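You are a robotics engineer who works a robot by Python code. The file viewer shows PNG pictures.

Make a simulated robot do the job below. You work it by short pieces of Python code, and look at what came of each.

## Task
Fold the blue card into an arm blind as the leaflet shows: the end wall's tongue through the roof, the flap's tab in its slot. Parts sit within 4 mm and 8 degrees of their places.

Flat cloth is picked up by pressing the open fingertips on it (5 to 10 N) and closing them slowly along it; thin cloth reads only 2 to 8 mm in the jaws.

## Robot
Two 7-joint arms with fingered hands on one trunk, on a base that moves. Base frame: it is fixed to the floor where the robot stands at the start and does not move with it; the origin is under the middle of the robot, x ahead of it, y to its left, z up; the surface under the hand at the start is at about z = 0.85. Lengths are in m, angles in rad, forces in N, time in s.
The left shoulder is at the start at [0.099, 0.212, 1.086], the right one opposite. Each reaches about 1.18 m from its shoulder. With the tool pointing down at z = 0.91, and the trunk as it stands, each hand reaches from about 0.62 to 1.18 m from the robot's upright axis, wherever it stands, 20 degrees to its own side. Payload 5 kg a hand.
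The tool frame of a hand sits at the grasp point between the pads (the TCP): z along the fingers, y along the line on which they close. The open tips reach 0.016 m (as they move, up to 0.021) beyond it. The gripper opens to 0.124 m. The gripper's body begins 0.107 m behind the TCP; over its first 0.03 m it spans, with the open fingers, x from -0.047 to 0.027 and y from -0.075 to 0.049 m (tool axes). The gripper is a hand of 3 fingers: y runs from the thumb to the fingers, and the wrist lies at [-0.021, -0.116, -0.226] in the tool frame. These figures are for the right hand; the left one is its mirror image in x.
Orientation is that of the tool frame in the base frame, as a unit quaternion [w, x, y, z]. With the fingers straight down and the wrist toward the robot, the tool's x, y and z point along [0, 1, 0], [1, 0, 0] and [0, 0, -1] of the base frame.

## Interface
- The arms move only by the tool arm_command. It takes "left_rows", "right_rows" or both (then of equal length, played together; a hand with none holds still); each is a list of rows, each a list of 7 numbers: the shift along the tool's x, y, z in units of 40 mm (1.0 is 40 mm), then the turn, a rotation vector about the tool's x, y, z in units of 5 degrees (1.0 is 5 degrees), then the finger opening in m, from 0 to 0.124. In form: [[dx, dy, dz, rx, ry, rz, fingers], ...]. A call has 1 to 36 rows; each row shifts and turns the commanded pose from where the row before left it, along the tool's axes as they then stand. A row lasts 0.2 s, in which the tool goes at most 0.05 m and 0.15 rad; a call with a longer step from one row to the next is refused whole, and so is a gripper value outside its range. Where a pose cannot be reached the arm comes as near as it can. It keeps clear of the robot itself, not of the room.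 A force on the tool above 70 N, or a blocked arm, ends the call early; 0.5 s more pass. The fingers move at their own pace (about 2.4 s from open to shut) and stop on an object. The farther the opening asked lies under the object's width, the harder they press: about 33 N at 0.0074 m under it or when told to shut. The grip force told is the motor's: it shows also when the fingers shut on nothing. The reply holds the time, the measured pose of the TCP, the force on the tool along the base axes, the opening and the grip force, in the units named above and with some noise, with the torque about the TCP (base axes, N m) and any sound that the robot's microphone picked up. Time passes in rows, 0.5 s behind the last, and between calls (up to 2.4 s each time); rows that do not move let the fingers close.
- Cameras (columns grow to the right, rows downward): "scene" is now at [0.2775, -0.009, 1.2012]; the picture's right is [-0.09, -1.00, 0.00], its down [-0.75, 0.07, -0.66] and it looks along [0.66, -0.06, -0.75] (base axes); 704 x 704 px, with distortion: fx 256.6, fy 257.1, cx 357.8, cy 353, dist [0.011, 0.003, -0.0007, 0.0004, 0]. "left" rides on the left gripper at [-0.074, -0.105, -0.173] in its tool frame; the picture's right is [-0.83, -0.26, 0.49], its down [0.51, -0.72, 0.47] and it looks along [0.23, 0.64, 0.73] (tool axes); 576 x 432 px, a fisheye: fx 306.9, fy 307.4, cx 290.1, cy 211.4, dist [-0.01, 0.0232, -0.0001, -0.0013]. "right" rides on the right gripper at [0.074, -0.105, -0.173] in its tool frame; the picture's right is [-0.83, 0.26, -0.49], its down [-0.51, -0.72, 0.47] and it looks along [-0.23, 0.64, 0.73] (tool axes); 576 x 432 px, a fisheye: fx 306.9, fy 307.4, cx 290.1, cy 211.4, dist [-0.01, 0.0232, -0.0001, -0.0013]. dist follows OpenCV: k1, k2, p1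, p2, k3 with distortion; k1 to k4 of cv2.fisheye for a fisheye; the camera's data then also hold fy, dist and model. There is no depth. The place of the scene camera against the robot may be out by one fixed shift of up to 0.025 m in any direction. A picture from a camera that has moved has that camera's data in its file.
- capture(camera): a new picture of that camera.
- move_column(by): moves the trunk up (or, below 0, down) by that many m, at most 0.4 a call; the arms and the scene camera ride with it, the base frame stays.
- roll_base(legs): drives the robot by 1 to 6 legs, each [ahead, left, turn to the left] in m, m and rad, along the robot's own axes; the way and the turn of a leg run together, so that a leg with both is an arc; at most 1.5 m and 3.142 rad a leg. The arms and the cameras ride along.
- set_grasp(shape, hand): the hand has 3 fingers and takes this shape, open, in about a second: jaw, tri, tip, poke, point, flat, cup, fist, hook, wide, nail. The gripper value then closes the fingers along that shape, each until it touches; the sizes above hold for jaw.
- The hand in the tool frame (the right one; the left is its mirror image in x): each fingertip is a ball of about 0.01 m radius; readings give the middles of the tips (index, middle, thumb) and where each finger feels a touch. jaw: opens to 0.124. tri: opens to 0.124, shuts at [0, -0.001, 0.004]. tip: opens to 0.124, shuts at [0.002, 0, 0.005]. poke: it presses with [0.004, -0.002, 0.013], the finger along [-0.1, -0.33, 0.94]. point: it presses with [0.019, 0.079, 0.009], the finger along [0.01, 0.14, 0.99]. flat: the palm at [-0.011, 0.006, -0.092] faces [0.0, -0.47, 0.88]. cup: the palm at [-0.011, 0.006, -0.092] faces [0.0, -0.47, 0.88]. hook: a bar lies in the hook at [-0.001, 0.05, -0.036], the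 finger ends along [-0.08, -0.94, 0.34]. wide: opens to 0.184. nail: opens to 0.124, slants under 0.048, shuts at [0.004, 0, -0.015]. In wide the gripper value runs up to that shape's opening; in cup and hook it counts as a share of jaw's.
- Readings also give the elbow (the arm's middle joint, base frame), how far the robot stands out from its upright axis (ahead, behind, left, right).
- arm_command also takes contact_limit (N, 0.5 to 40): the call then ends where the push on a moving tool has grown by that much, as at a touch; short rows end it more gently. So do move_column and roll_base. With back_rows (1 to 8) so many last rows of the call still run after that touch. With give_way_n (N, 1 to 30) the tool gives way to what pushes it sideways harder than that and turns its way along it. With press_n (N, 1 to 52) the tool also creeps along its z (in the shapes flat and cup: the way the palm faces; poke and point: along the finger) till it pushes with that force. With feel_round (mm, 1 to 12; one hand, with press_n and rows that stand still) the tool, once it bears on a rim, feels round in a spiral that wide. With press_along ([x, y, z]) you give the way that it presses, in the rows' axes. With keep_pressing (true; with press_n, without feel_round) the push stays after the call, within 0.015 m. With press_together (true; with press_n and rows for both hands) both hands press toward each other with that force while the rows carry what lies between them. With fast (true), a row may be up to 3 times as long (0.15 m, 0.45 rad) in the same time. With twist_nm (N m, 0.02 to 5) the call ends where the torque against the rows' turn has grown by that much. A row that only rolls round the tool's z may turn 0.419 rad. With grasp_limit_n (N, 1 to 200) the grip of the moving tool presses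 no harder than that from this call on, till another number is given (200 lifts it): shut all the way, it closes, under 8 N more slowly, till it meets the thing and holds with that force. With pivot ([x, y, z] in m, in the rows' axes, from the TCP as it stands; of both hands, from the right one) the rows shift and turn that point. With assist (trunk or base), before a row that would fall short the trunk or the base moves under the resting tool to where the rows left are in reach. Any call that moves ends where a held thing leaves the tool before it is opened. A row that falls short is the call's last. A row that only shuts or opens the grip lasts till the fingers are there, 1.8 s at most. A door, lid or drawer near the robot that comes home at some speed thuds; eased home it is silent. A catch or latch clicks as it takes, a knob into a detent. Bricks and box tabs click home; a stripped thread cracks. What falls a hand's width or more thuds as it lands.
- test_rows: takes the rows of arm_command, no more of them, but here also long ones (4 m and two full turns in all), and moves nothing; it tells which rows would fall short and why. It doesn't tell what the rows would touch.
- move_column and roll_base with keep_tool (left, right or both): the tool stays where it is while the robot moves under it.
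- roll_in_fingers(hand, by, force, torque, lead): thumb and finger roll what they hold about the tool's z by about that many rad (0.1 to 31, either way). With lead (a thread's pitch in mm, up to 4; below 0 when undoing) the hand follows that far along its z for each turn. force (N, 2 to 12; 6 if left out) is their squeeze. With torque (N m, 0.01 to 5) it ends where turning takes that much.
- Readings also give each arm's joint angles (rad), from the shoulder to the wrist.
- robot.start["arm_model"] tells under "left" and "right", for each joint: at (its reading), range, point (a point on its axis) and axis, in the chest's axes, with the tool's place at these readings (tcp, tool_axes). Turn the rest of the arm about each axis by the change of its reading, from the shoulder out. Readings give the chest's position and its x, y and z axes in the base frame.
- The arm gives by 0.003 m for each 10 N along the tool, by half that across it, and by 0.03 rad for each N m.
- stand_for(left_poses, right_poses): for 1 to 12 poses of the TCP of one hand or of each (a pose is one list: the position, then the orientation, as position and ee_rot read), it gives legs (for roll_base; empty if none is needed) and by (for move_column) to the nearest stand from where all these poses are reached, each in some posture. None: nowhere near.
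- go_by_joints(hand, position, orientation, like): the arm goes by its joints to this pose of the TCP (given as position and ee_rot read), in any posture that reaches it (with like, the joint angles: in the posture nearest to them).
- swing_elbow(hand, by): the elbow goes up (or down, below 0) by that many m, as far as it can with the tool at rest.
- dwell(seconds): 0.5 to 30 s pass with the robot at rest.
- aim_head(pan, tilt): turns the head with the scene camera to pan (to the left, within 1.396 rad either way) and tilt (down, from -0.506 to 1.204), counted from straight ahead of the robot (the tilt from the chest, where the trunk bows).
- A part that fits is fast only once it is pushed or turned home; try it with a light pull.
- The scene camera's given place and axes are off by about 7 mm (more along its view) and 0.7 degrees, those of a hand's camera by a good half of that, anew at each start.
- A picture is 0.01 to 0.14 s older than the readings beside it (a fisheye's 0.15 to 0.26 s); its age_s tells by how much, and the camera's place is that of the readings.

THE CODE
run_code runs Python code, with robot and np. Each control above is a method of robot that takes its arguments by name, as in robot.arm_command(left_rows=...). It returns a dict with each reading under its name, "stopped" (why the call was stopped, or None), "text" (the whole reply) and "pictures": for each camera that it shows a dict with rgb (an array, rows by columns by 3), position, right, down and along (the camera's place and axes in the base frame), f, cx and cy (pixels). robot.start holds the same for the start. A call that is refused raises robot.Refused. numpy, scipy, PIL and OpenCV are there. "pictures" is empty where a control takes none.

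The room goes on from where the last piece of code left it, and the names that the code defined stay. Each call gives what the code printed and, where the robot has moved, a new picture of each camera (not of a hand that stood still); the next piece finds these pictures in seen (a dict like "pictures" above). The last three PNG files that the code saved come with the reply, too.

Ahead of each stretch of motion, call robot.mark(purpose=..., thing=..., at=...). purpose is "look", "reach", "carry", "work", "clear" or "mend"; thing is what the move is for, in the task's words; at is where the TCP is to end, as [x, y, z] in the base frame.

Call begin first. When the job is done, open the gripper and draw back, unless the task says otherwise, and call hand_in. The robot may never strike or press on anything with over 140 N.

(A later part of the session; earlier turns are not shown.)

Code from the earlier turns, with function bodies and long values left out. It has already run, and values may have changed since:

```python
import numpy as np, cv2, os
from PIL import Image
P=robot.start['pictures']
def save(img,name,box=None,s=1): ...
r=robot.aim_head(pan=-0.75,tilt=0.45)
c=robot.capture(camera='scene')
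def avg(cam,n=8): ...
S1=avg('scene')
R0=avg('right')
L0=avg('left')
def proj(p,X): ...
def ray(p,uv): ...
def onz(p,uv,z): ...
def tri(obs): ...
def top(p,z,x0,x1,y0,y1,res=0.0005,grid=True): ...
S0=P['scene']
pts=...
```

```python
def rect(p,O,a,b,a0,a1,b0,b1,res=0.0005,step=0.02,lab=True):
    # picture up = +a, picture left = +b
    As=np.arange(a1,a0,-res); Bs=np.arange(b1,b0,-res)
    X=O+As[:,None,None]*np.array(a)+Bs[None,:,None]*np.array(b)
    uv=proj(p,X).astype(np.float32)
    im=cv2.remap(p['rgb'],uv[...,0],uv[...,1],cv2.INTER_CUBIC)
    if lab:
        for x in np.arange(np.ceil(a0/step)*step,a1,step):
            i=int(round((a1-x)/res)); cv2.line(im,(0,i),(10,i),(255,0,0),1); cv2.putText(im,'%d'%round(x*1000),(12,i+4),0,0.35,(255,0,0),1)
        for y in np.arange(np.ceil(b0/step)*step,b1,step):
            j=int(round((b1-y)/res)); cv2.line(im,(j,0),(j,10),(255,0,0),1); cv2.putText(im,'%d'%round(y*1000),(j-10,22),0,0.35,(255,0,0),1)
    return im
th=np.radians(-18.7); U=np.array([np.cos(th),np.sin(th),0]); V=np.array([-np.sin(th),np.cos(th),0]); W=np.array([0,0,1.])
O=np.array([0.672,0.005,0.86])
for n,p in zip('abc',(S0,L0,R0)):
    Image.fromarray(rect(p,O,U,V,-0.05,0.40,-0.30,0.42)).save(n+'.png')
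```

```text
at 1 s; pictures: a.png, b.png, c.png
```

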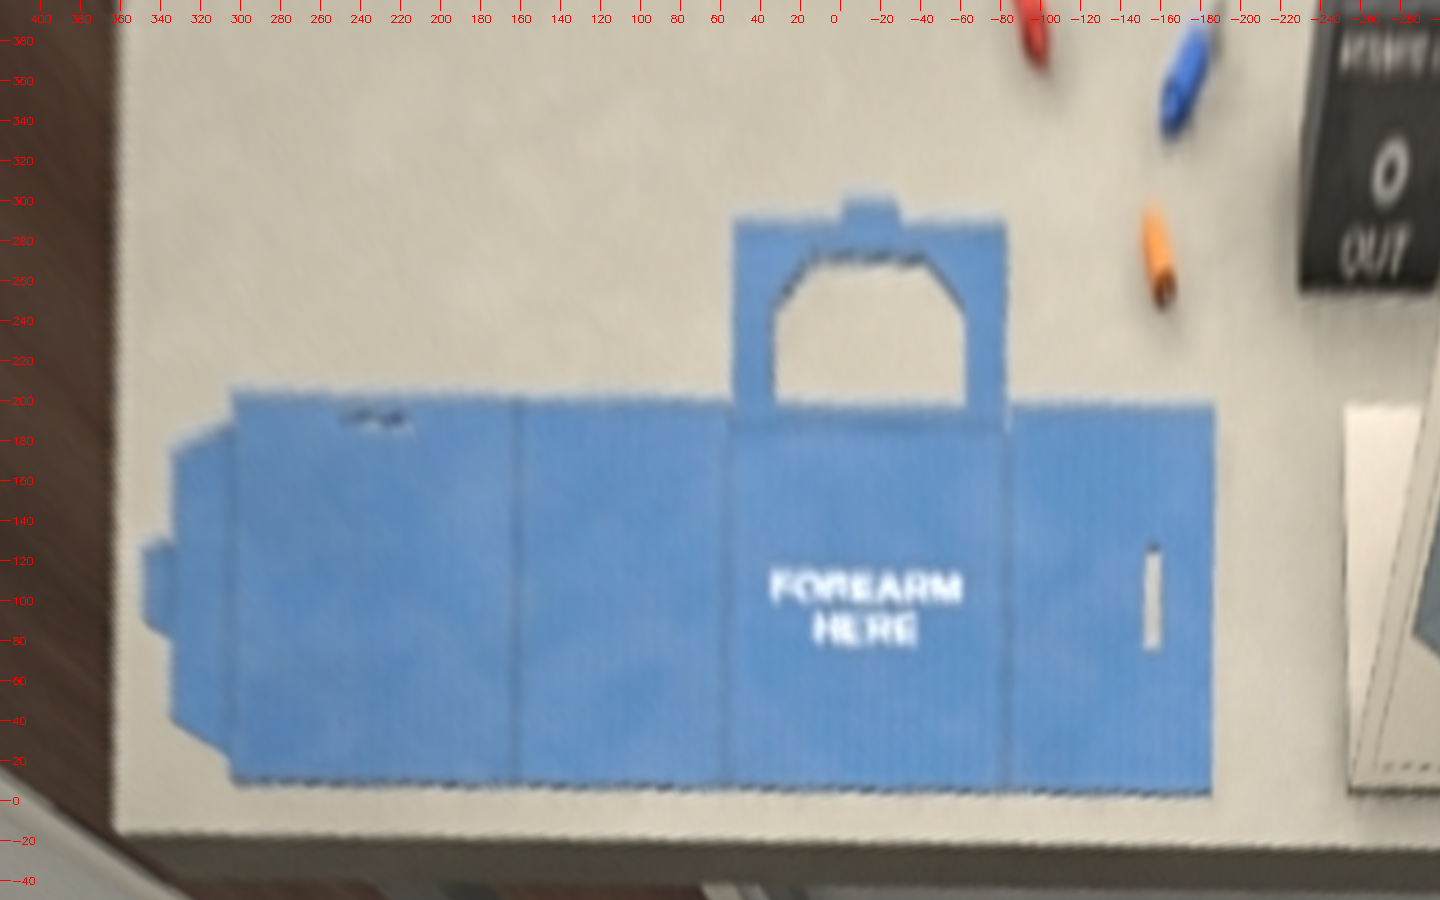

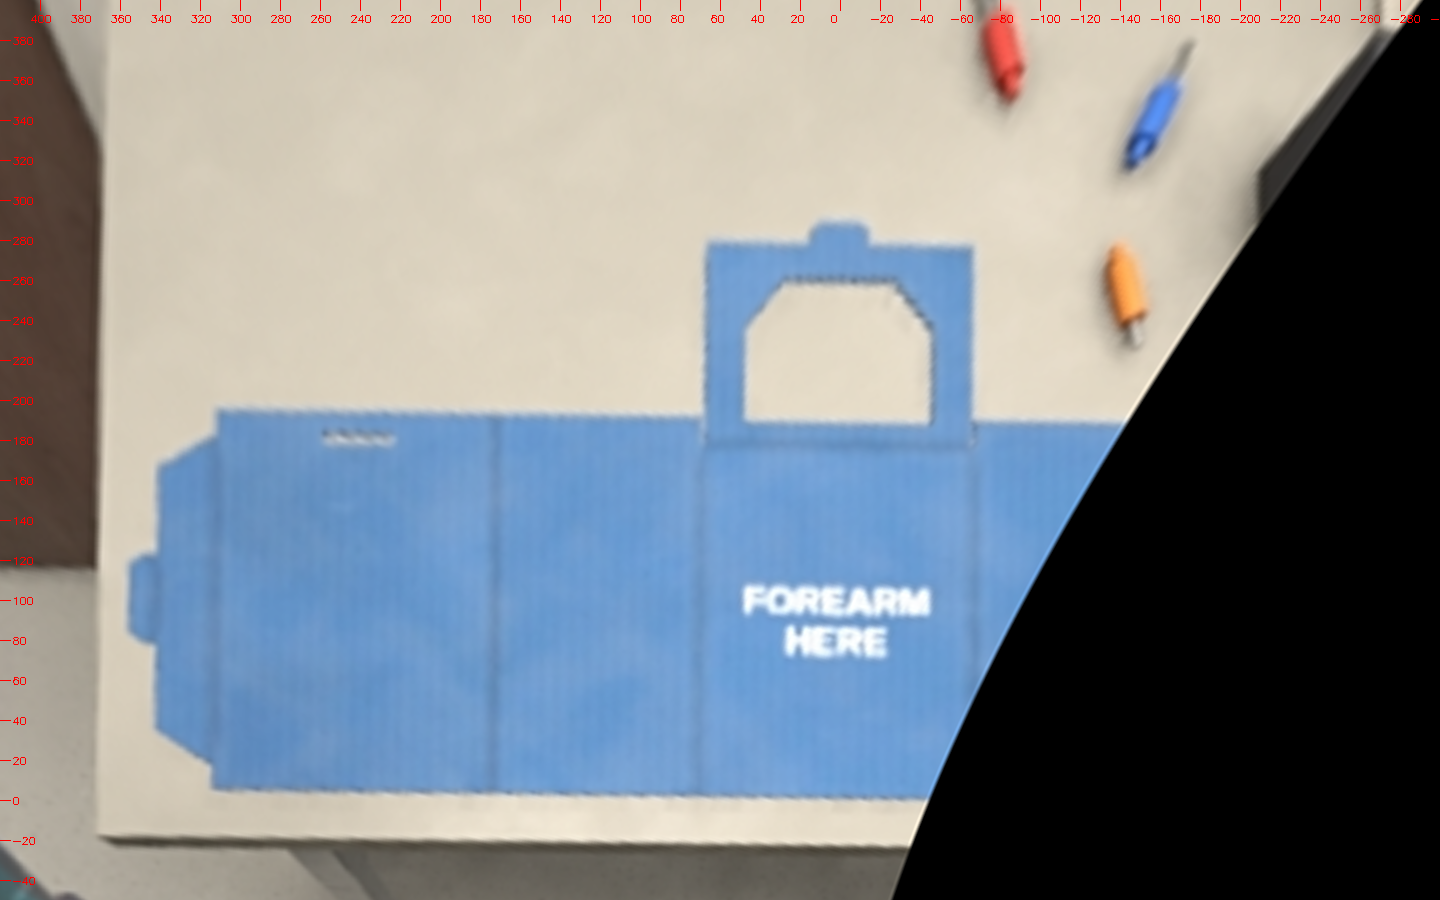

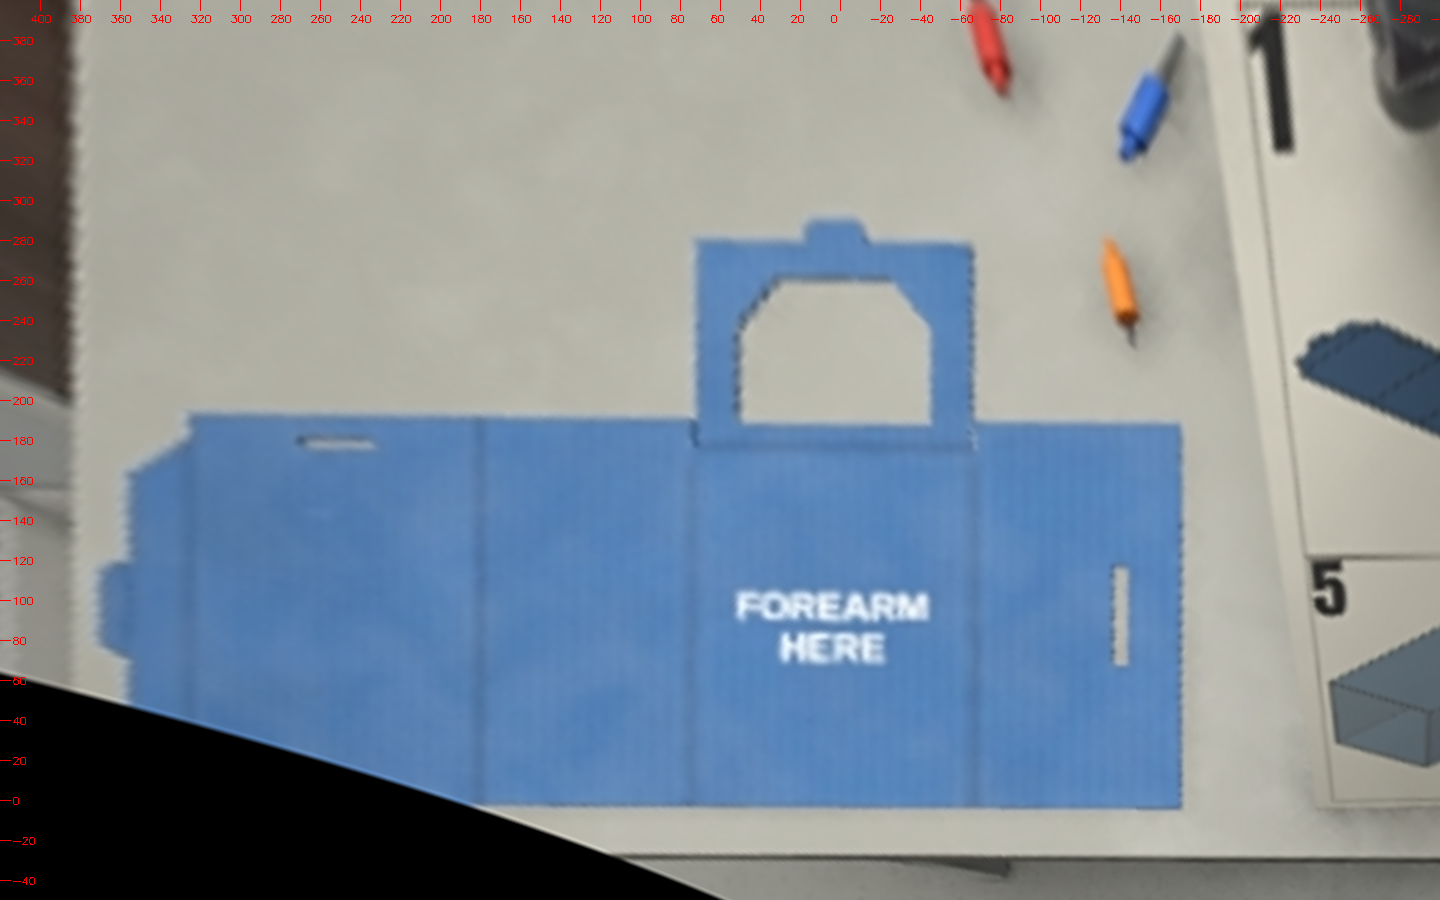

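```python
from scipy.spatial.transform import Rotation as Rot
from scipy.optimize import least_squares
from scipy.ndimage import map_coordinates, gaussian_filter1d
def corr(p,e):
    # e: shift along (right,down,along) and rotation vector in the same axes
    B=np.stack([p['right'],p['down'],p['along']],1); q=dict(p)
    Bn=B@Rot.from_rotvec(e[3:6]).as_matrix()
    q['position']=p['position']+B@e[:3]; q['right'],q['down'],q['along']=Bn.T
    return q
dn=['a','hr','hl','rw','fl','tb','D','De','he','ew','tgw','tgh','ww','wb','wt','rsc','rsl','rs0','rs1','sv0','sv1','sl','tbw','fi0','fi1']
d0=dict(a=.069,hr=.102,hl=.105,rw=.141,fl=.031,tb=.015,D=.191,De=.178,he=.102,ew=.067,tgw=.015,tgh=.011,ww=.047,wb=.011,wt=.083,rsc=.070,rsl=.018,rs0=.173,rs1=.181,sv0=.067,sv1=.075,sl=.025,tbw=.022,fi0=.012,fi1=.028)
def flat_segs(d):
    g=type('g',(),d); a=g.a; v1=a+g.hl; v2=v1+g.rw; v3=v2+g.fl; v4=v3+g.tb; vr=-a-g.hr; m=g.D/2; et=g.De+g.he
    S=[] # (u0,v0,u1,v1,kind,n)
    E=lambda *x,n=8:S.append((*x,'e',n)); C=lambda *x,n=8:S.append((*x,'c',n))
    E(0,vr,0,v2,n=40);E(g.D,vr,g.D,-a,n=10);E(g.D,a,g.D,v2,n=20);E(0,vr,g.D,vr,n=16)
    E(g.D,g.ew,et,g.ew);E(g.D,-g.ew,et,-g.ew);E(et,g.tgw,et,g.ew,n=5);E(et,-g.tgw,et,-g.ew,n=5);E(et+g.tgh,-.009,et+g.tgh,.009,n=3)
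    E(et+.002,g.tgw,et+.006,g.tgw,n=1);E(et+.002,-g.tgw,et+.006,-g.tgw,n=1)
    E(g.De+g.wb,-g.ww,g.De+g.wb,g.ww);E(g.De+g.wb,g.ww,g.De+.055,g.ww,n=5);E(g.De+g.wb,-g.ww,g.De+.055,-g.ww,n=5);E(g.De+g.wt,-.025,g.De+g.wt,.025,n=5)
    E(g.fi1,v3,m-g.tbw,v3,n=4);E(g.D-g.fi1,v3,m+g.tbw,v3,n=4);E(m-.015,v4,m+.015,v4,n=3)
    E(m-g.tbw,v3+.003,m-g.tbw,v3+.008,n=1);E(m+g.tbw,v3+.003,m+g.tbw,v3+.008,n=1)
    E(g.fi0,v2,g.fi1,v3,n=4);E(g.D-g.fi0,v2,g.D-g.fi1,v3,n=4)
    c=v1+g.rsc
    E(g.rs0,c-g.rsl,g.rs0,c+g.rsl,n=4);E(g.rs1,c-g.rsl,g.rs1,c+g.rsl,n=4);E(g.rs0,c-g.rsl,g.rs1,c-g.rsl,n=1);E(g.rs0,c+g.rsl,g.rs1,c+g.rsl,n=1)
    E(m-g.sl,-a-g.sv0,m+g.sl,-a-g.sv0,n=5);E(m-g.sl,-a-g.sv1,m+g.sl,-a-g.sv1,n=5);E(m-g.sl,-a-g.sv0,m-g.sl,-a-g.sv1,n=1);E(m+g.sl,-a-g.sv0,m+g.sl,-a-g.sv1,n=1)
    for v in (-a,a,v1,v2): C(0.01,v,.17,v,n=10)
    C(g.De,-.06,g.De,.06)
    Pn=[];T=[];K=[]
    for u0,w0,u1,w1,k,n in S:
        t=(np.arange(n)+1)/(n+1)
        Pn.append(np.stack([u0+(u1-u0)*t,w0+(w1-w0)*t],1)); tt=np.array([u1-u0,w1-w0]);T+= [tt/np.linalg.norm(tt)]*n;K+=[k]*n
    return np.concatenate(Pn),np.array(T),np.array(K)
def place(uv,x):
    c,s=np.cos(x[3]),np.sin(x[3])
    return np.stack([x[0]+c*uv[:,0]-s*uv[:,1],x[1]+s*uv[:,0]+c*uv[:,1],np.full(len(uv),x[2])],1)
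def find_edges(p,uv,nrm,K,rng):
    im=p.get('f32',p['rgb']).astype(np.float32)
    red=im[...,0]; blu=(im[...,2]-im[...,0]); lum=im.mean(2)
    s=np.arange(-rng-2,rng+2.01,0.1); out=np.full(len(uv),np.nan)
    H,Wd=red.shape
    for i in range(len(uv)):
        if not(5<uv[i,0]<Wd-5 and 5<uv[i,1]<H-5): continue
        tg=np.array([-nrm[i,1],nrm[i,0]])
        q=uv[i]+s[:,None,None]*nrm[i]+np.array([-1,0,1.])[None,:,None]*tg
        if K[i]=='e':
            pr=map_coordinates(blu,[q[...,1],q[...,0]],order=1,mode='nearest').mean(1)
            g=np.abs(gaussian_filter1d(pr,6,order=1))*10; thr=10
        else:
            pr=map_coordinates(lum,[q[...,1],q[...,0]],order=1,mode='nearest').mean(1)
            g=gaussian_filter1d(pr,9,order=2)*100; thr=0.8
        loc=[j for j in range(20,len(s)-20) if g[j]>=g[j-1] and g[j]>g[j+1] and g[j]>thr and g[j]>0.5*g[20:-20].max()]
        if loc: out[i]=s[min(loc,key=lambda j:abs(s[j]))]
    return out
cams=[S0,S1,L0,R0]; ci=[0,0,1,2]
def unpack(x): return x[:4],dict(zip(dn,x[4:4+len(dn)])),x[4+len(dn):4+len(dn)+18].reshape(3,6),x[-3:]
def camc(i,E,sh):
    q=corr(cams[i],E[ci[i]])
    if ci[i]==0: q['position']=q['position']+sh
    return q
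# coarse start from hand-read corners (rectified pictures at z=0.86)
def rp(p,i,j): return proj(p,O+(0.40-i*0.0005)*U+(0.42-j*0.0005)*V)
mp={'rn':(0,-.171),'rf':(.191,-.171),'eL':(.280,.067),'eR':(.280,-.067),'on':(0,.315),'of':(.191,.315)}
ob=[(0,'rn',rp(S0,794,1212)),(0,'rf',rp(S0,405,1215)),(0,'eL',rp(S0,217,733)),(0,'eR',rp(S0,221,1006)),(0,'on',rp(S0,783,232)),(0,'of',rp(S0,390,231)),
(2,'eL',rp(L0,241,707)),(2,'eR',rp(L0,245,973)),(2,'on',rp(L0,790,212)),(2,'of',rp(L0,409,217)),
(3,'rn',rp(R0,808,1181)),(3,'rf',rp(R0,424,1181)),(3,'eL',rp(R0,239,695)),(3,'eR',rp(R0,243,973)),(3,'of',rp(R0,413,188))]
x0=np.r_[0.672,0.005,0.86,th,[d0[k] for k in dn],np.zeros(21)]
sig=np.r_[1,1,1,1,np.full(len(dn),0.004),[.004,.004,.007,.007,.007,.007],[.0025,.0025,.004,.004,.004,.004]*2,[.01]*3]
def f0(x):
    ps,d,E,sh=unpack(x)
    return np.r_[np.concatenate([proj(camc(i,E,sh),place(np.array([mp[k]]),ps))[0]-uv for i,k,uv in ob])/0.5,(x-x0)/sig]
x=least_squares(f0,x0,x_scale=np.minimum(sig,.01)).x
for it,rng in enumerate((2.5,2,1.5,1.5)):
    ps,d,E,sh=unpack(x); Pn,T,K=flat_segs(d); obs=[]
    for i in range(4):
        q=camc(i,E,sh); uv=proj(q,place(Pn,ps)); t=proj(q,place(Pn+T*1e-3,ps))-uv; t/=np.linalg.norm(t,axis=1,keepdims=True); n=np.stack([-t[:,1],t[:,0]],1)
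        s=find_edges(cams[i],uv,n,K,rng); ok=~np.isnan(s); obs.append((ok,(uv+n*s[:,None])[ok],n[ok]))
    def f1(x):
        ps,d,E,sh=unpack(x); X=place(flat_segs(d)[0],ps)
        return np.r_[np.concatenate([((proj(camc(i,E,sh),X[ok])-m)*n).sum(1) for i,(ok,m,n) in enumerate(obs)])/0.5,(x-x0)/sig]
    sol=least_squares(f1,x,x_scale=np.minimum(sig,.01),loss='soft_l1'); x=sol.x
    print(it,[o[0].sum() for o in obs],np.sqrt(np.mean(sol.fun[:-len(x)]**2))*.5)
ps,d,E,sh=unpack(x); cov=np.linalg.inv(sol.jac.T@sol.jac)
np.set_printoptions(precision=4,suppress=True,linewidth=160)
print(ps,np.degrees(ps[3]),np.sqrt(np.diag(cov))[:4]); print({k:round(v*1000,1) for k,v in d.items()}); print(E,sh)
```

```text
0 [np.int64(227), np.int64(163), np.int64(185), np.int64(208)] 0.2739948925058433
1 [np.int64(223), np.int64(163), np.int64(185), np.int64(208)] 0.2206512898642631
2 [np.int64(223), np.int64(163), np.int64(185), np.int64(208)] 0.19947888427139177
3 [np.int64(223), np.int64(163), np.int64(185), np.int64(208)] 0.2003405926362882
[ 0.6712  0.001   0.8588 -0.3372] -19.317575490467483 [0.0033 0.0019 0.0048 0.0019]
{'a': np.float64(69.6), 'hr': np.float64(101.8), 'hl': np.float64(103.2), 'rw': np.float64(140.8), 'fl': np.float64(29.5), 'tb': np.float64(14.0), 'D': np.float64(191.5), 'De': np.float64(178.9), 'he': np.float64(101.0), 'ew': np.float64(67.6), 'tgw': np.float64(14.4), 'tgh': np.float64(10.9), 'ww': np.float64(47.6), 'wb': np.float64(10.6), 'wt': np.float64(82.6), 'rsc': np.float64(69.6), 'rsl': np.float64(17.9), 'rs0': np.float64(173.9), 'rs1': np.float64(181.4), 'sv0': np.float64(67.9), 'sv1': np.float64(75.7), 'sl': np.float64(24.7), 'tbw': np.float64(21.8), 'fi0': np.float64(11.9), 'fi1': np.float64(29.6)}
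[[-0.0016  0.0005  0.0004 -0.0041  0.001  -0.0003]
 [ 0.0002  0.0005 -0.0045  0.0004  0.0053 -0.0037]
 [ 0.0002 -0.0004  0.0031 -0.0096  0.0092 -0.0021]] [ 0.0029  0.0082 -0.002 ]
at 1 s; pictures: none, as the robot has not moved
```

```python
CD=dict(d); Ecam={'scene':E[0].copy(),'left':E[1].copy(),'right':E[2].copy()}; SH=sh.copy()
def frame(ps):
    c,s=np.cos(ps[3]),np.sin(ps[3]); T=np.eye(4); T[:3,:3]=[[c,-s,0],[s,c,0],[0,0,1]]; T[:3,3]=ps[:3]; return T
TC0=frame(ps)
def q2R(q): return Rot.from_quat([q[1],q[2],q[3],q[0]]).as_matrix()
def R2q(R): q=Rot.from_matrix(R).as_quat(); return [q[3],q[0],q[1],q[2]]
def mk(p,z,y):
    z=np.array(z,float);z/=np.linalg.norm(z);y=np.array(y,float);y-=z*(y@z);y/=np.linalg.norm(y)
    T=np.eye(4);T[:3,:3]=np.stack([np.cross(y,z),y,z],1);T[:3,3]=p;return T
def meas(r,h):
    T=np.eye(4);T[:3,:3]=q2R(r[h+'_ee_rot']);T[:3,3]=r[h+'_position'];return T
def tr(*p): T=np.eye(4);T[:3,3]=p;return T
def rot(ax,deg,about=(0,0,0)):
    ax=np.array(ax,float);T=np.eye(4);T[:3,:3]=Rot.from_rotvec(ax/np.linalg.norm(ax)*np.radians(deg)).as_matrix();a=np.array(about,float);T[:3,3]=a-T[:3,:3]@a;return T
inv=np.linalg.inv
def rows_of(T0,Ts,gs):
    out=[]
    if np.isscalar(gs): gs=[gs]*len(Ts)
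    for T,g in zip(Ts,gs):
        D=inv(T0)@T; out.append([*map(float,D[:3,3]/0.04),*map(float,Rot.from_matrix(D[:3,:3]).as_rotvec()/np.radians(5)),float(g)]); T0=T
    return out
AM=robot.start['arm_model']
def fk(h,q,chest,pts=False):
    m=AM[h];T=np.eye(4);Pj=[];Ax=[]
    for i in range(7):
        Pj.append((chest@T@np.r_[m['point'][i],1])[:3]);Ax.append((chest@T)[:3,:3]@m['axis'][i])
        T=T@rot(m['axis'][i],np.degrees(q[i]-m['at'][i]),m['point'][i])
    T0=np.eye(4);T0[:3,:3]=Rot.from_matrix(np.array(m['tool_axes']).T).as_matrix();T0[:3,3]=m['tcp']
    T=chest@T@T0
    return (T,np.array(Pj),np.array(Ax)) if pts else T
def chest_of(r):
    T=np.eye(4);T[:3,:3]=np.array(r['chest axes']).T;T[:3,3]=r['chest position'];return T
CH0=chest_of(robot.start)
def ik(h,T,chest,q0,it=60):
    rg=np.array(AM[h]['range']);q=np.array(q0,float);mid=rg.mean(1);hw=(rg[:,1]-rg[:,0])/2
    for k in range(it):
        Tc,Pj,Ax=fk(h,q,chest,True)
        e=np.r_[T[:3,3]-Tc[:3,3],0.3*Rot.from_matrix(T[:3,:3]@Tc[:3,:3].T).as_rotvec()]
        J=np.r_[np.cross(Ax,Tc[:3,3]-Pj).T,0.3*Ax.T]
        Ji=J.T@inv(J@J.T+1e-4*np.eye(6)); z=(q-mid)/hw
        dq=Ji@e+(np.eye(7)-Ji@J)@(-0.15*z**5)
        dq*=min(1,0.3/max(1e-9,np.abs(dq).max())); q=np.clip(q+dq,rg[:,0],rg[:,1])
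        if np.linalg.norm(e)<1e-4 and k>4: break
    return q,np.linalg.norm(e)
def lerpT(A,B,t):
    T=np.eye(4);T[:3,3]=A[:3,3]*(1-t)+B[:3,3]*t
    T[:3,:3]=A[:3,:3]@Rot.from_rotvec(t*Rot.from_matrix(A[:3,:3].T@B[:3,:3]).as_rotvec()).as_matrix();return T
u_,v_,w_=np.eye(3)
s=-0.06
PL=[mk((.11,.12,.013),-w_,u_-.6*v_),mk((.11+s,.12,.013),-w_,u_-.6*v_),mk((-.05+s,.22,.05),u_-.5*w_,w_),mk((.018+s,.22,0),u_,w_),mk((.018+s,.176,.106),u_,w_-v_),mk((.018+s,.07,.15),u_,-v_),mk((.018+s,.037,.137),u_,-v_-w_),mk((.018+s,.02,.103),u_,-w_)]
PL2=PL[:2]+[mk((-.05+s,.22,.05),u_-.5*w_,-v_),mk((.018+s,.22,0),u_,-w_),mk((.018+s,.176,.106),u_,-w_+v_),mk((.018+s,.07,.15),u_,v_),mk((.018+s,.037,.137),u_,v_+w_),mk((.018+s,.02,.103),u_,w_)]
PR=[mk((.27+s,0,.005),-w_,u_+.0*v_),mk((.15+s,0,.09),-w_,u_),mk((-.05+s,-.13,.05),u_-.5*w_,w_),mk((.018+s,-.13,0),u_,w_),mk((.018+s,-.07,.06),u_,v_),mk((-.05+s,-.12,.12),u_-w_,v_+w_),mk((.095+s,-.11,.11),-w_,u_),mk((.095+s,-.085,.08),-w_+.5*v_,u_)]
for back in (0.63,0.75,0.85):
  for lat in (0.03,):
    TB=TC0@tr(-back,lat,0);TB[2,3]=0
    print('--- back',back,'lat',lat)
    for h,PP in (('left',PL),('left',PL2),('right',PR)):
        Ts=[inv(TB)@TC0@T for T in PP]
        q=np.array(AM[h]['at']);Tp=meas(robot.start,h)
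        for T in Ts:
            for t in np.linspace(0,1,7)[1:]: q,e=ik(h,lerpT(Tp,T,t),CH0,q,20)
            Tp=T;print(h,q.round(2),round(e,3),fk(h,q,CH0,True)[1][3].round(2))
        t=robot.test_rows(**{h+'_rows':rows_of(meas(robot.start,h),Ts,0.05)});print(t['text'])
```

```text
1.32  2.51  0.46 -1.54 -0.92] 0.08 [0.48 0.5  1.  ]
left [ 2.45  0.38 -1.8   2.5   0.82 -1.8  -1.04] 0.0 [0.54 0.36 1.19]
left hand would fall short: row 3, 4, 5, 6, 7, 8 (row 3: joint 4 at its end (1 is at the shoulder); short by 0.128 m and 0.803 rad; another posture of the arm reaches the last pose; with assist the robot looks for a place from which the rows are in reach)
left fingertips at the last pose, as now bent (base frame): [[0.593, -0.001, 0.891], [0.594, -0.026, 0.891], [0.591, -0.011, 1.034]]
left [ 1.9   0.83 -1.17  2.01  1.1  -1.27  0.6 ] 0.0 [0.44 0.54 1.  ]
left [ 1.91  0.89 -1.2   2.17  1.09 -1.29  0.71] 0.0 [0.41 0.56 1.  ]
left [ 1.55  1.7  -1.18  2.51  0.31 -0.43 -0.12] 0.188 [0.08 0.69 1.11]
left [ 1.61  1.07 -1.37  2.51  0.23 -1.62 -1.66] 0.095 [0.32 0.61 0.95]
left [ 2.66  0.47 -2.17  2.51  0.86 -2.   -1.46] 0.046 [0.5  0.4  1.26]
left [ 2.94 -0.17 -2.33  2.4   1.31 -2.01 -1.69] 0.009 [0.46 0.1  1.38]
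left [ 2.93 -0.4  -2.56  2.35  1.31 -2.01 -2.11] 0.094 [0.44 0.01 1.35]
left [ 2.84 -0.4  -2.57  2.39  1.03 -2.01 -2.68] 0.213 [0.46 0.01 1.32]
left hand would fall short: row 3, 4, 5, 6, 7, 8 (row 3: joint 4 at its end (1 is at the shoulder); short by 0.104 m and 0.785 rad; another posture of the arm reaches the last pose; with assist the robot looks for a place from which the rows are in reach)
left fingertips at the last pose, as now bent (base frame): [[0.593, -0.02, 1.033], [0.594, 0.005, 1.033], [0.591, -0.01, 0.89]]
right [ 2.16  0.58 -1.51  1.75 -2.2   1.37 -1.92] 0.0 [ 0.52 -0.44  1.07]
right [ 2.36  0.67 -1.55  2.06 -2.04  1.5  -1.74] 0.0 [ 0.49 -0.48  1.15]
right [ 2.79 -0.12 -2.57  2.51 -2.85  2.01  0.04] 0.254 [ 0.51 -0.13  1.32]
right [ 2.53 -0.4  -2.57  2.43 -1.98  2.01  0.89] 0.36 [ 0.52 -0.01  1.2 ]
right [ 2.97 -0.4  -2.57  2.51 -2.86  2.01 -1.17] 0.244 [ 0.43 -0.01  1.36]
right [ 1.93  1.56 -1.22  2.51 -2.57  0.79 -2.6 ] 0.222 [ 0.14 -0.69  1.09]
right [ 2.24  0.93 -1.35  2.24 -2.01  1.58 -1.87] 0.0 [ 0.41 -0.57  1.11]
right [ 2.03  1.1  -1.26  2.27 -2.01  1.12 -1.74] 0.0 [ 0.35 -0.62  1.05]
right hand would fall short: row 3, 4, 5, 6, 7 (row 3: joint 4 at its end (1 is at the shoulder); short by 0.145 m and 0.663 rad; another posture of the arm reaches the last pose; with assist the robot looks for a place from which the rows are in reach)
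right fingertips at the last pose, as now bent (base frame): [[0.735, -0.105, 0.94], [0.737, -0.126, 0.928], [0.592, -0.114, 0.937]]
--- back 0.75 lat 0.03
left [ 1.92  0.68 -1.15  1.66  1.14 -1.23  0.38] 0.0 [0.48 0.49 0.99]
left [ 1.91  0.76 -1.17  1.84  1.12 -1.25  0.5 ] 0.0 [0.46 0.52 0.99]
left [ 1.09  1.09 -0.96  2.51 -0.76 -1.25  1.5 ] 0.024 [0.23 0.62 0.87]
left [ 0.93  0.88 -0.9   2.12 -1.56 -1.12  1.98] 0.0 [0.22 0.56 0.78]
left [ 1.16  1.07 -0.9   2.34 -1.13 -0.67  1.13] 0.0 [0.25 0.62 0.88]
left [ 1.85  0.97 -1.34  2.42 -0.07 -0.78 -0.15] 0.0 [0.38 0.59 0.99]
left [ 2.11  0.76 -1.45  2.39  0.5  -1.22 -0.95] 0.0 [0.47 0.52 1.06]
left [ 2.26  0.49 -1.65  2.27  0.67 -1.69 -1.39] 0.0 [0.54 0.41 1.11]
left hand would fall short: row 3 (row 3: joint 4 at its end (1 is at the shoulder); short by 0.041 m and 0.262 rad; another posture of the arm reaches the last pose; with assist the robot looks for a place from which the rows are in reach)
left fingertips at the last pose, as now bent (base frame): [[0.713, -0.001, 0.891], [0.714, -0.026, 0.891], [0.711, -0.01, 1.034]]
left [ 1.92  0.68 -1.15  1.66  1.14 -1.23  0.38] 0.0 [0.48 0.49 0.99]
left [ 1.91  0.76 -1.17  1.84  1.12 -1.25  0.5 ] 0.0 [0.46 0.52 0.99]
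left [ 1.71  1.4  -1.22  2.49  0.63 -0.5  -0.42] 0.0 [0.21 0.68 1.04]
left [ 1.86  1.01 -1.51  2.4   0.37 -1.42 -1.67] 0.0 [0.37 0.6  0.99]
left [ 2.32  0.67 -1.84  2.35  0.53 -2.   -1.99] 0.0 [0.49 0.48 1.12]
left [ 2.83 -0.   -2.38  2.18  1.   -2.01 -2.  ] 0.005 [0.5  0.19 1.34]
left [ 2.86 -0.34 -2.57  2.15  0.96 -2.01 -2.41] 0.086 [0.47 0.03 1.33]
left [ 2.84 -0.4  -2.57  2.22  0.58 -2.01 -3.  ] 0.199 [0.46 0.01 1.32]
left hand would fall short: row 7, 8 (row 7: joint 3, 6 at its end (1 is at the shoulder); short by 0.017 m and 0.401 rad; another posture of the arm reaches the last pose; with assist the robot looks for a place from which the rows are in reach)
left fingertips at the last pose, as now bent (base frame): [[0.713, -0.02, 1.033], [0.714, 0.005, 1.033], [0.711, -0.01, 0.89]]
right [ 2.18  0.43 -1.52  1.35 -2.14  1.23 -2.14] 0.0 [ 0.55 -0.38  1.08]
right [ 2.35  0.57 -1.57  1.73 -2.04  1.37 -1.94] 0.0 [ 0.52 -0.44  1.15]
right [ 2.84  0.17 -2.57  2.51 -2.86  2.01 -0.25] 0.132 [ 0.5  -0.27  1.35]
right [ 2.62 -0.33 -2.57  2.46 -2.84  2.01  0.25] 0.455 [ 0.52 -0.04  1.24]
right [ 2.97 -0.22 -2.57  2.51 -2.86  1.68 -1.41] 0.24 [ 0.45 -0.09  1.38]
right [ 2.03  1.28 -1.33  2.51 -2.55  0.79 -2.7 ] 0.007 [ 0.27 -0.66  1.07]
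right [ 2.26  0.82 -1.4   1.93 -2.04  1.46 -2.04] 0.0 [ 0.45 -0.54  1.11]
right [ 2.07  0.95 -1.31  1.96 -1.95  1.05 -1.92] 0.0 [ 0.4  -0.58  1.06]
right hand would fall short: row 3, 4, 5, 6, 7 (row 3: joint 5 at its end (1 is at the shoulder); short by 0.107 m and 0.489 rad; another posture of the arm reaches the last pose; with assist the robot looks for a place from which the rows are in reach)
right fingertips at the last pose, as now bent (base frame): [[0.855, -0.104, 0.94], [0.857, -0.126, 0.928], [0.712, -0.113, 0.938]]
--- back 0.85 lat 0.03
left [ 1.96  0.52 -1.12  1.31  1.17 -1.19  0.17] 0.0 [0.52 0.42 1.  ]
left [ 1.93  0.61 -1.13  1.53  1.14 -1.22  0.3 ] 0.0 [0.5  0.46 0.99]
left [ 1.17  0.97 -0.88  2.34 -0.65 -1.1   1.46] 0.0 [0.27 0.59 0.85]
left [ 1.03  0.75 -0.84  1.9  -1.56 -0.98  2.05] 0.0 [0.26 0.52 0.76]
left [ 1.28  0.94 -0.89  2.1  -1.16 -0.53  1.2 ] 0.0 [0.3  0.58 0.86]
left [ 2.01  0.91 -1.48  2.18 -0.11 -0.62 -0.03] 0.0 [0.42 0.57 1.03]
left [ 2.21  0.73 -1.56  2.15  0.55 -1.   -0.99] 0.0 [0.48 0.5  1.09]
left [ 2.22  0.5  -1.61  2.05  0.65 -1.53 -1.56] 0.0 [0.54 0.41 1.09]
every row is in reach
left fingertips at the last pose, as now bent (base frame): [[0.813, -0.001, 0.891], [0.814, -0.026, 0.891], [0.811, -0.01, 1.034]]
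left [ 1.96  0.52 -1.12  1.31  1.17 -1.19  0.17] 0.0 [0.52 0.42 1.  ]
left [ 1.93  0.61 -1.13  1.53  1.14 -1.22  0.3 ] 0.0 [0.5  0.46 0.99]
left [ 1.74  1.24 -1.2   2.25  0.84 -0.49 -0.65] 0.0 [0.27 0.65 1.01]
left [ 1.93  0.93 -1.51  2.16  0.44 -1.28 -1.74] 0.0 [0.4  0.57 1.  ]
left [ 2.27  0.66 -1.77  2.12  0.47 -1.83 -2.15] 0.0 [0.5  0.48 1.1 ]
left [ 2.67  0.15 -2.3   1.96  0.72 -2.01 -2.3 ] 0.0 [0.54 0.25 1.28]
left [ 2.73 -0.14 -2.57  1.93  0.61 -2.01 -2.71] 0.062 [0.52 0.13 1.3 ]
left [ 2.82 -0.37 -2.57  2.04  0.42 -2.01 -3.  ] 0.252 [0.47 0.02 1.31]
left hand would fall short: row 7, 8 (row 7: joint 3, 6 at its end (1 is at the shoulder); short by 0.014 m and 0.332 rad; another posture of the arm reaches the last pose; with assist the robot looks for a place from which the rows are in reach)
left fingertips at the last pose, as now bent (base frame): [[0.813, -0.02, 1.033], [0.814, 0.005, 1.033], [0.811, -0.01, 0.89]]
right [ 2.19  0.24 -1.52  0.9  -2.03  1.1  -2.39] 0.0 [ 0.57 -0.29  1.08]
right [ 2.35  0.46 -1.61  1.41 -1.99  1.26 -2.11] 0.0 [ 0.54 -0.39  1.15]
right [ 2.67  0.67 -2.57  2.47 -2.86  1.78 -0.85] 0.259 [ 0.46 -0.49  1.23]
right [ 2.62 -0.1  -2.57  2.09 -2.86  2.01  0.04] 0.31 [ 0.54 -0.14  1.25]
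right [ 2.89  0.33 -2.57  2.34 -2.86  1.3  -1.88] 0.25 [ 0.47 -0.35  1.35]
right [ 2.13  1.17 -1.44  2.28 -2.5   0.68 -2.77] 0.0 [ 0.32 -0.64  1.07]
right [ 2.3   0.7  -1.48  1.64 -2.01  1.34 -2.17] 0.0 [ 0.48 -0.49  1.13]
right [ 2.12  0.82 -1.36  1.67 -1.87  0.99 -2.09] 0.0 [ 0.45 -0.54  1.06]
right hand would fall short: row 3, 4, 5, 6, 7 (row 3: joint 5 at its end (1 is at the shoulder); short by 0.107 m and 0.489 rad; another posture of the arm reaches the last pose; with assist the robot looks for a place from which the rows are in reach)
right fingertips at the last pose, as now bent (base frame): [[0.955, -0.104, 0.94], [0.957, -0.126, 0.928], [0.812, -0.113, 0.938]]
at 1 s; pictures: scene
```

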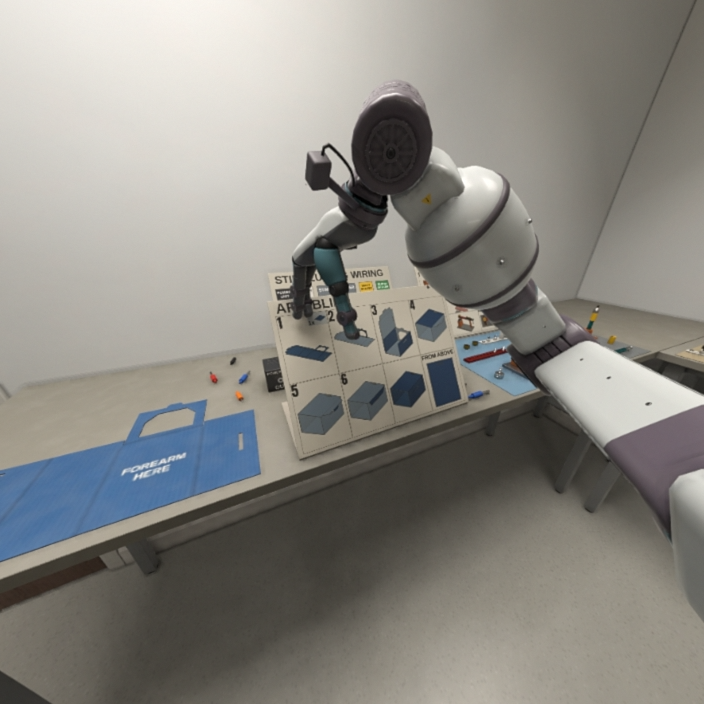

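```python
def cal(p,cam):
    q=corr(p,Ecam[cam])
    if cam=='scene': q['position']=q['position']+SH
    return q
s0,s1,l0,r0=cal(S0,'scene'),cal(S1,'scene'),cal(L0,'left'),cal(R0,'right')
def tocard(X,T=None): return (inv(TC0 if T is None else T)@np.r_[X,1])[:3]
for n,o in {'leaf TL':[(s0,(518.8,138.8)),(s1,(267.5,300.8)),(r0,(298.5,125.2))],'leaf BL':[(s0,(465,337.5)),(r0,(136.2,309.5)),(s1,(299.3,459.3))],
 'leaf2 TL':[(s0,(513.5,106.5)),(r0,(407,86)),(s1,(267.5,272.5))]}.items():
    X,e=tri(o);print(n,tocard(X),np.round(e,4))
for n,p,uv in (('table corner',l0,(319.5,315)),('orange',l0,(558,110)),('blue',l0,(542,80)),('red',l0,(504,78)),('box FL',s0,(451.5,266))):
    print(n,tocard(onz(p,uv,TC0[2,3]-.002)))
print('table edge',tocard(onz(r0,(45,232),TC0[2,3]-.002)))
```

```text
leaf TL [ 0.1504 -0.2373  0.2598] [0.0008 0.001  0.0004]
leaf BL [ 0.0001 -0.2398  0.0027] [0.0007 0.0005 0.0004]
leaf2 TL [ 0.4982 -0.2741  0.2593] [0.0011 0.0009 0.0013]
table corner [-0.0236  0.3725 -0.002 ]
orange [ 0.2583 -0.1455 -0.002 ]
blue [ 0.3492 -0.1597 -0.002 ]
red [ 0.3842 -0.081  -0.002 ]
box FL [ 0.2558 -0.2134 -0.002 ]
table edge [-0.0337 -0.0774 -0.002 ]
at 1 s; pictures: none, as the robot has not moved
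```

```python
TB=TC0@tr(-0.73,0.02,0); cur=np.array(robot.start['robot x, y, heading'])
tht=np.arctan2(TB[1,0],TB[0,0])-cur[2]; dxy=Rot.from_euler('z',-cur[2]).as_matrix()[:2,:2]@(TB[:2,3]-cur[:2])
Vm=np.array([[np.sin(tht),-(1-np.cos(tht))],[1-np.cos(tht),np.sin(tht)]])/tht
leg=[*np.linalg.solve(Vm,dxy),tht];print(leg)
TBz=TB.copy();TBz[2,3]=0
robot.mark(purpose="reach",thing="blue card",at=[float(a) for a in (TBz@np.r_[robot.start['left_position'],1])[:3]])
r=robot.roll_base(legs=[[float(a) for a in leg]])
r=robot.aim_head(pan=0.0,tilt=0.5)
print(r['text'])
```

```text
[np.float64(-0.05680234387484045), np.float64(0.25071195971470805), np.float64(-0.33815529581121606)]
time_s: 5.9
left_position: [0.7466, 0.2883, 1.1372]
left_ee_rot: [0.0, 0.816, 0.578, 0.001]
left_force: [-1.0, -0.3, -0.8]
left_wrist_torque: [0.01, 0.0, -0.02]
left_finger_gap: 0.1235
left_gripper_force: 0.1
left_shape: jaw
left_fingertips: [[-0.0092, 0.0709, 0.0035], [0.0163, 0.0705, 0.0041], [0.0, -0.0719, 0.002]]
left_joint angles: [1.943, 0.819, -0.536, 1.963, 1.105, -2.011, 0.726]
left_elbow: [0.5793, 0.6296, 1.0277]
right_position: [0.4657, -0.2442, 1.0975]
right_ee_rot: [-0.001, 0.815, 0.579, 0.0]
right_force: [-0.7, 0.6, 0.1]
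right_wrist_torque: [-0.01, 0.0, -0.01]
right_finger_gap: 0.1239
right_gripper_force: 0.0
right_shape: jaw
right_fingertips: [[0.0095, 0.0713, 0.004], [-0.0161, 0.0714, 0.0044], [0.0002, -0.0721, 0.0022]]
right_joint angles: [1.836, 1.073, -0.494, 2.196, -1.852, 1.908, -2.311]
right_elbow: [0.1, -0.4427, 1.0287]
trunk travel left (down, up): [-0.275, 0.288]
robot x, y, heading: [-0.0139, 0.2551, -0.335]
stands out: [0.803, 0.297, 0.646, 0.72]
chest position: [0.0654, 0.2286, 1.0981]
chest axes: [[0.7618, -0.2674, -0.59], [0.3312, 0.9436, 0.0], [0.5567, -0.1954, 0.8074]]
head pan, tilt: [0.0, 0.497]
at 6 s; pictures: scene, right, left
```

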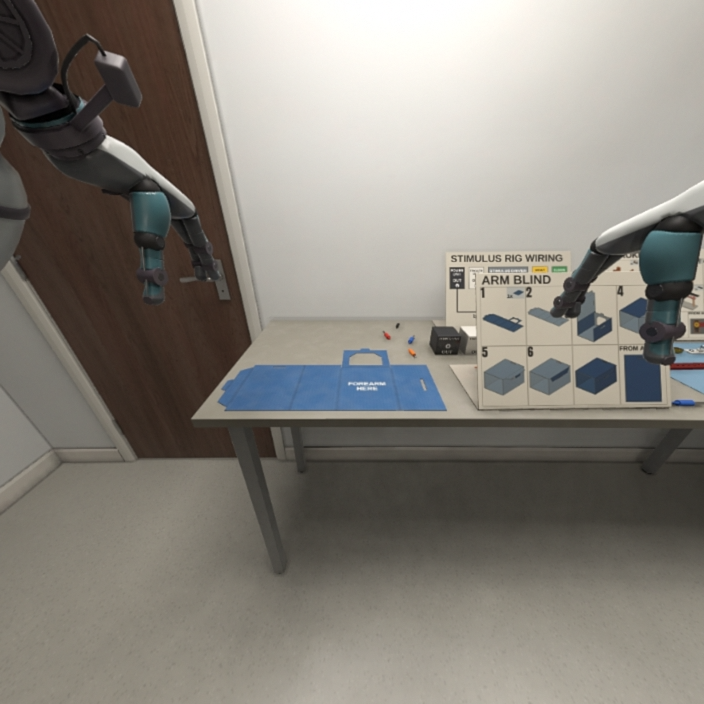

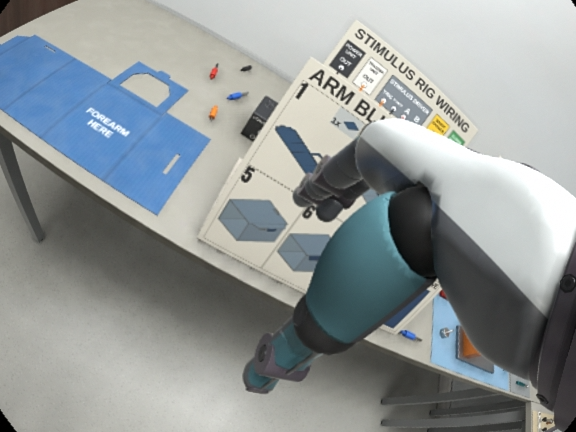

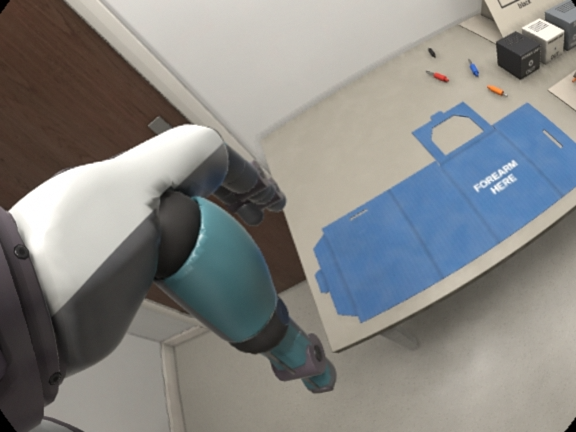

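```python
S2,L1,R1=avg('scene'),avg('left'),avg('right')
cams=[S0,S1,L0,R0,S2,L1,R1]; ci=[0,0,1,2,0,1,2]
def refit(x,rngs=(3,2,1.5,1.5),masks=None):
    for it,rng in enumerate(rngs):
        ps,d,E,sh=unpack(x); Pn,T,K=flat_segs(d); obs=[]
        for i in range(len(cams)):
            q=camc(i,E,sh); uv=proj(q,place(Pn,ps)); t=proj(q,place(Pn+T*1e-3,ps))-uv; t/=np.linalg.norm(t,axis=1,keepdims=True); n=np.stack([-t[:,1],t[:,0]],1)
            s=find_edges(cams[i],uv,n,K,rng); ok=~np.isnan(s); obs.append((ok,(uv+n*s[:,None])[ok],n[ok]))
        def f1(x):
            ps,d,E,sh=unpack(x); X=place(flat_segs(d)[0],ps)
            return np.r_[np.concatenate([((proj(camc(i,E,sh),X[ok])-m)*n).sum(1) for i,(ok,m,n) in enumerate(obs)])/0.5,(x-x0)/sig]
        sol=least_squares(f1,x,x_scale=np.minimum(sig,.01),loss='soft_l1'); x=sol.x
    print([int(o[0].sum()) for o in obs],np.sqrt(np.mean(sol.fun[:-len(x)]**2))*.5)
    ps,d,E,sh=unpack(x); cov=np.linalg.inv(sol.jac.T@sol.jac)
    print(ps,np.degrees(ps[3]),np.sqrt(np.diag(cov))[:4]); print({k:round(float(v)*1000,1) for k,v in d.items()}); print(E,sh)
    return x
x=refit(x,(4,3,2,1.5,1.5))
```

```text
[223, 162, 184, 207, 221, 218, 197] 0.16043710669261108
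[ 0.6719  0.0025  0.8552 -0.3397] -19.462172625408982 [0.0005 0.0004 0.003  0.0015]
{'a': 70.4, 'hr': 103.0, 'hl': 104.3, 'rw': 142.4, 'fl': 30.0, 'tb': 14.1, 'D': 193.8, 'De': 188.8, 'he': 94.6, 'ew': 68.4, 'tgw': 14.6, 'tgh': 11.1, 'ww': 48.1, 'wb': 3.1, 'wt': 76.0, 'rsc': 70.5, 'rsl': 18.3, 'rs0': 175.9, 'rs1': 183.6, 'sv0': 68.6, 'sv1': 76.7, 'sl': 25.0, 'tbw': 22.1, 'fi0': 12.0, 'fi1': 30.0}
[[-0.003  -0.0014  0.0003 -0.0022  0.0035  0.0012]
 [-0.0034  0.0026 -0.0052  0.0035  0.0048 -0.0032]
 [ 0.0003  0.0017  0.0013 -0.0091  0.0115  0.0004]] [-0.0027  0.0099 -0.004 ]
at 6 s; pictures: none, as the robot has not moved
```

```python
for k,v in dict(De=.181,he=.1022,wb=.0107,wt=.0836).items(): x[4+dn.index(k)]=v
x=refit(x,(1.0,1.0,1.0))
ps,CD,E,sh=unpack(x); CD=dict(CD); Ecam={'scene':E[0].copy(),'left':E[1].copy(),'right':E[2].copy()}; SH=sh.copy(); TC0=frame(ps)
Pn,T,K=flat_segs(CD)
def dots(p,X,name,box=None,s=4,col=(255,0,0)):
    im=Image.fromarray(p['rgb']); box=box or (0,0,im.width,im.height)
    im=np.array(im.crop(box).resize((int((box[2]-box[0])*s),int((box[3]-box[1])*s)),Image.LANCZOS))
    for a in proj(p,X): cv2.circle(im,(int(round((a[0]+.5-box[0])*s-.5)),int(round((a[1]+.5-box[1])*s-.5))),1,col,-1)
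    Image.fromarray(im).save(name)
dots(cal(L1,'left'),place(Pn,ps),'a.png',(300,80,576,340),5)
```

```text
[223, 163, 185, 208, 221, 219, 198] 0.16742998706164997
[ 0.672   0.0024  0.8549 -0.3384] -19.38790722036813 [0.0005 0.0004 0.003  0.0015]
{'a': 70.4, 'hr': 103.0, 'hl': 104.4, 'rw': 142.4, 'fl': 29.9, 'tb': 14.1, 'D': 193.8, 'De': 181.0, 'he': 102.5, 'ew': 68.4, 'tgw': 14.6, 'tgh': 11.0, 'ww': 48.2, 'wb': 10.9, 'wt': 83.8, 'rsc': 70.5, 'rsl': 18.3, 'rs0': 176.0, 'rs1': 183.6, 'sv0': 68.6, 'sv1': 76.7, 'sl': 25.0, 'tbw': 22.1, 'fi0': 12.0, 'fi1': 30.0}
[[-0.0033 -0.0021 -0.0001 -0.003   0.0023  0.0007]
 [-0.003   0.0029 -0.0052  0.003   0.0041 -0.0045]
 [ 0.0006  0.0015  0.0017 -0.0087  0.0111 -0.0008]] [-0.0027  0.0088 -0.0047]
at 6 s; pictures: a.png
```

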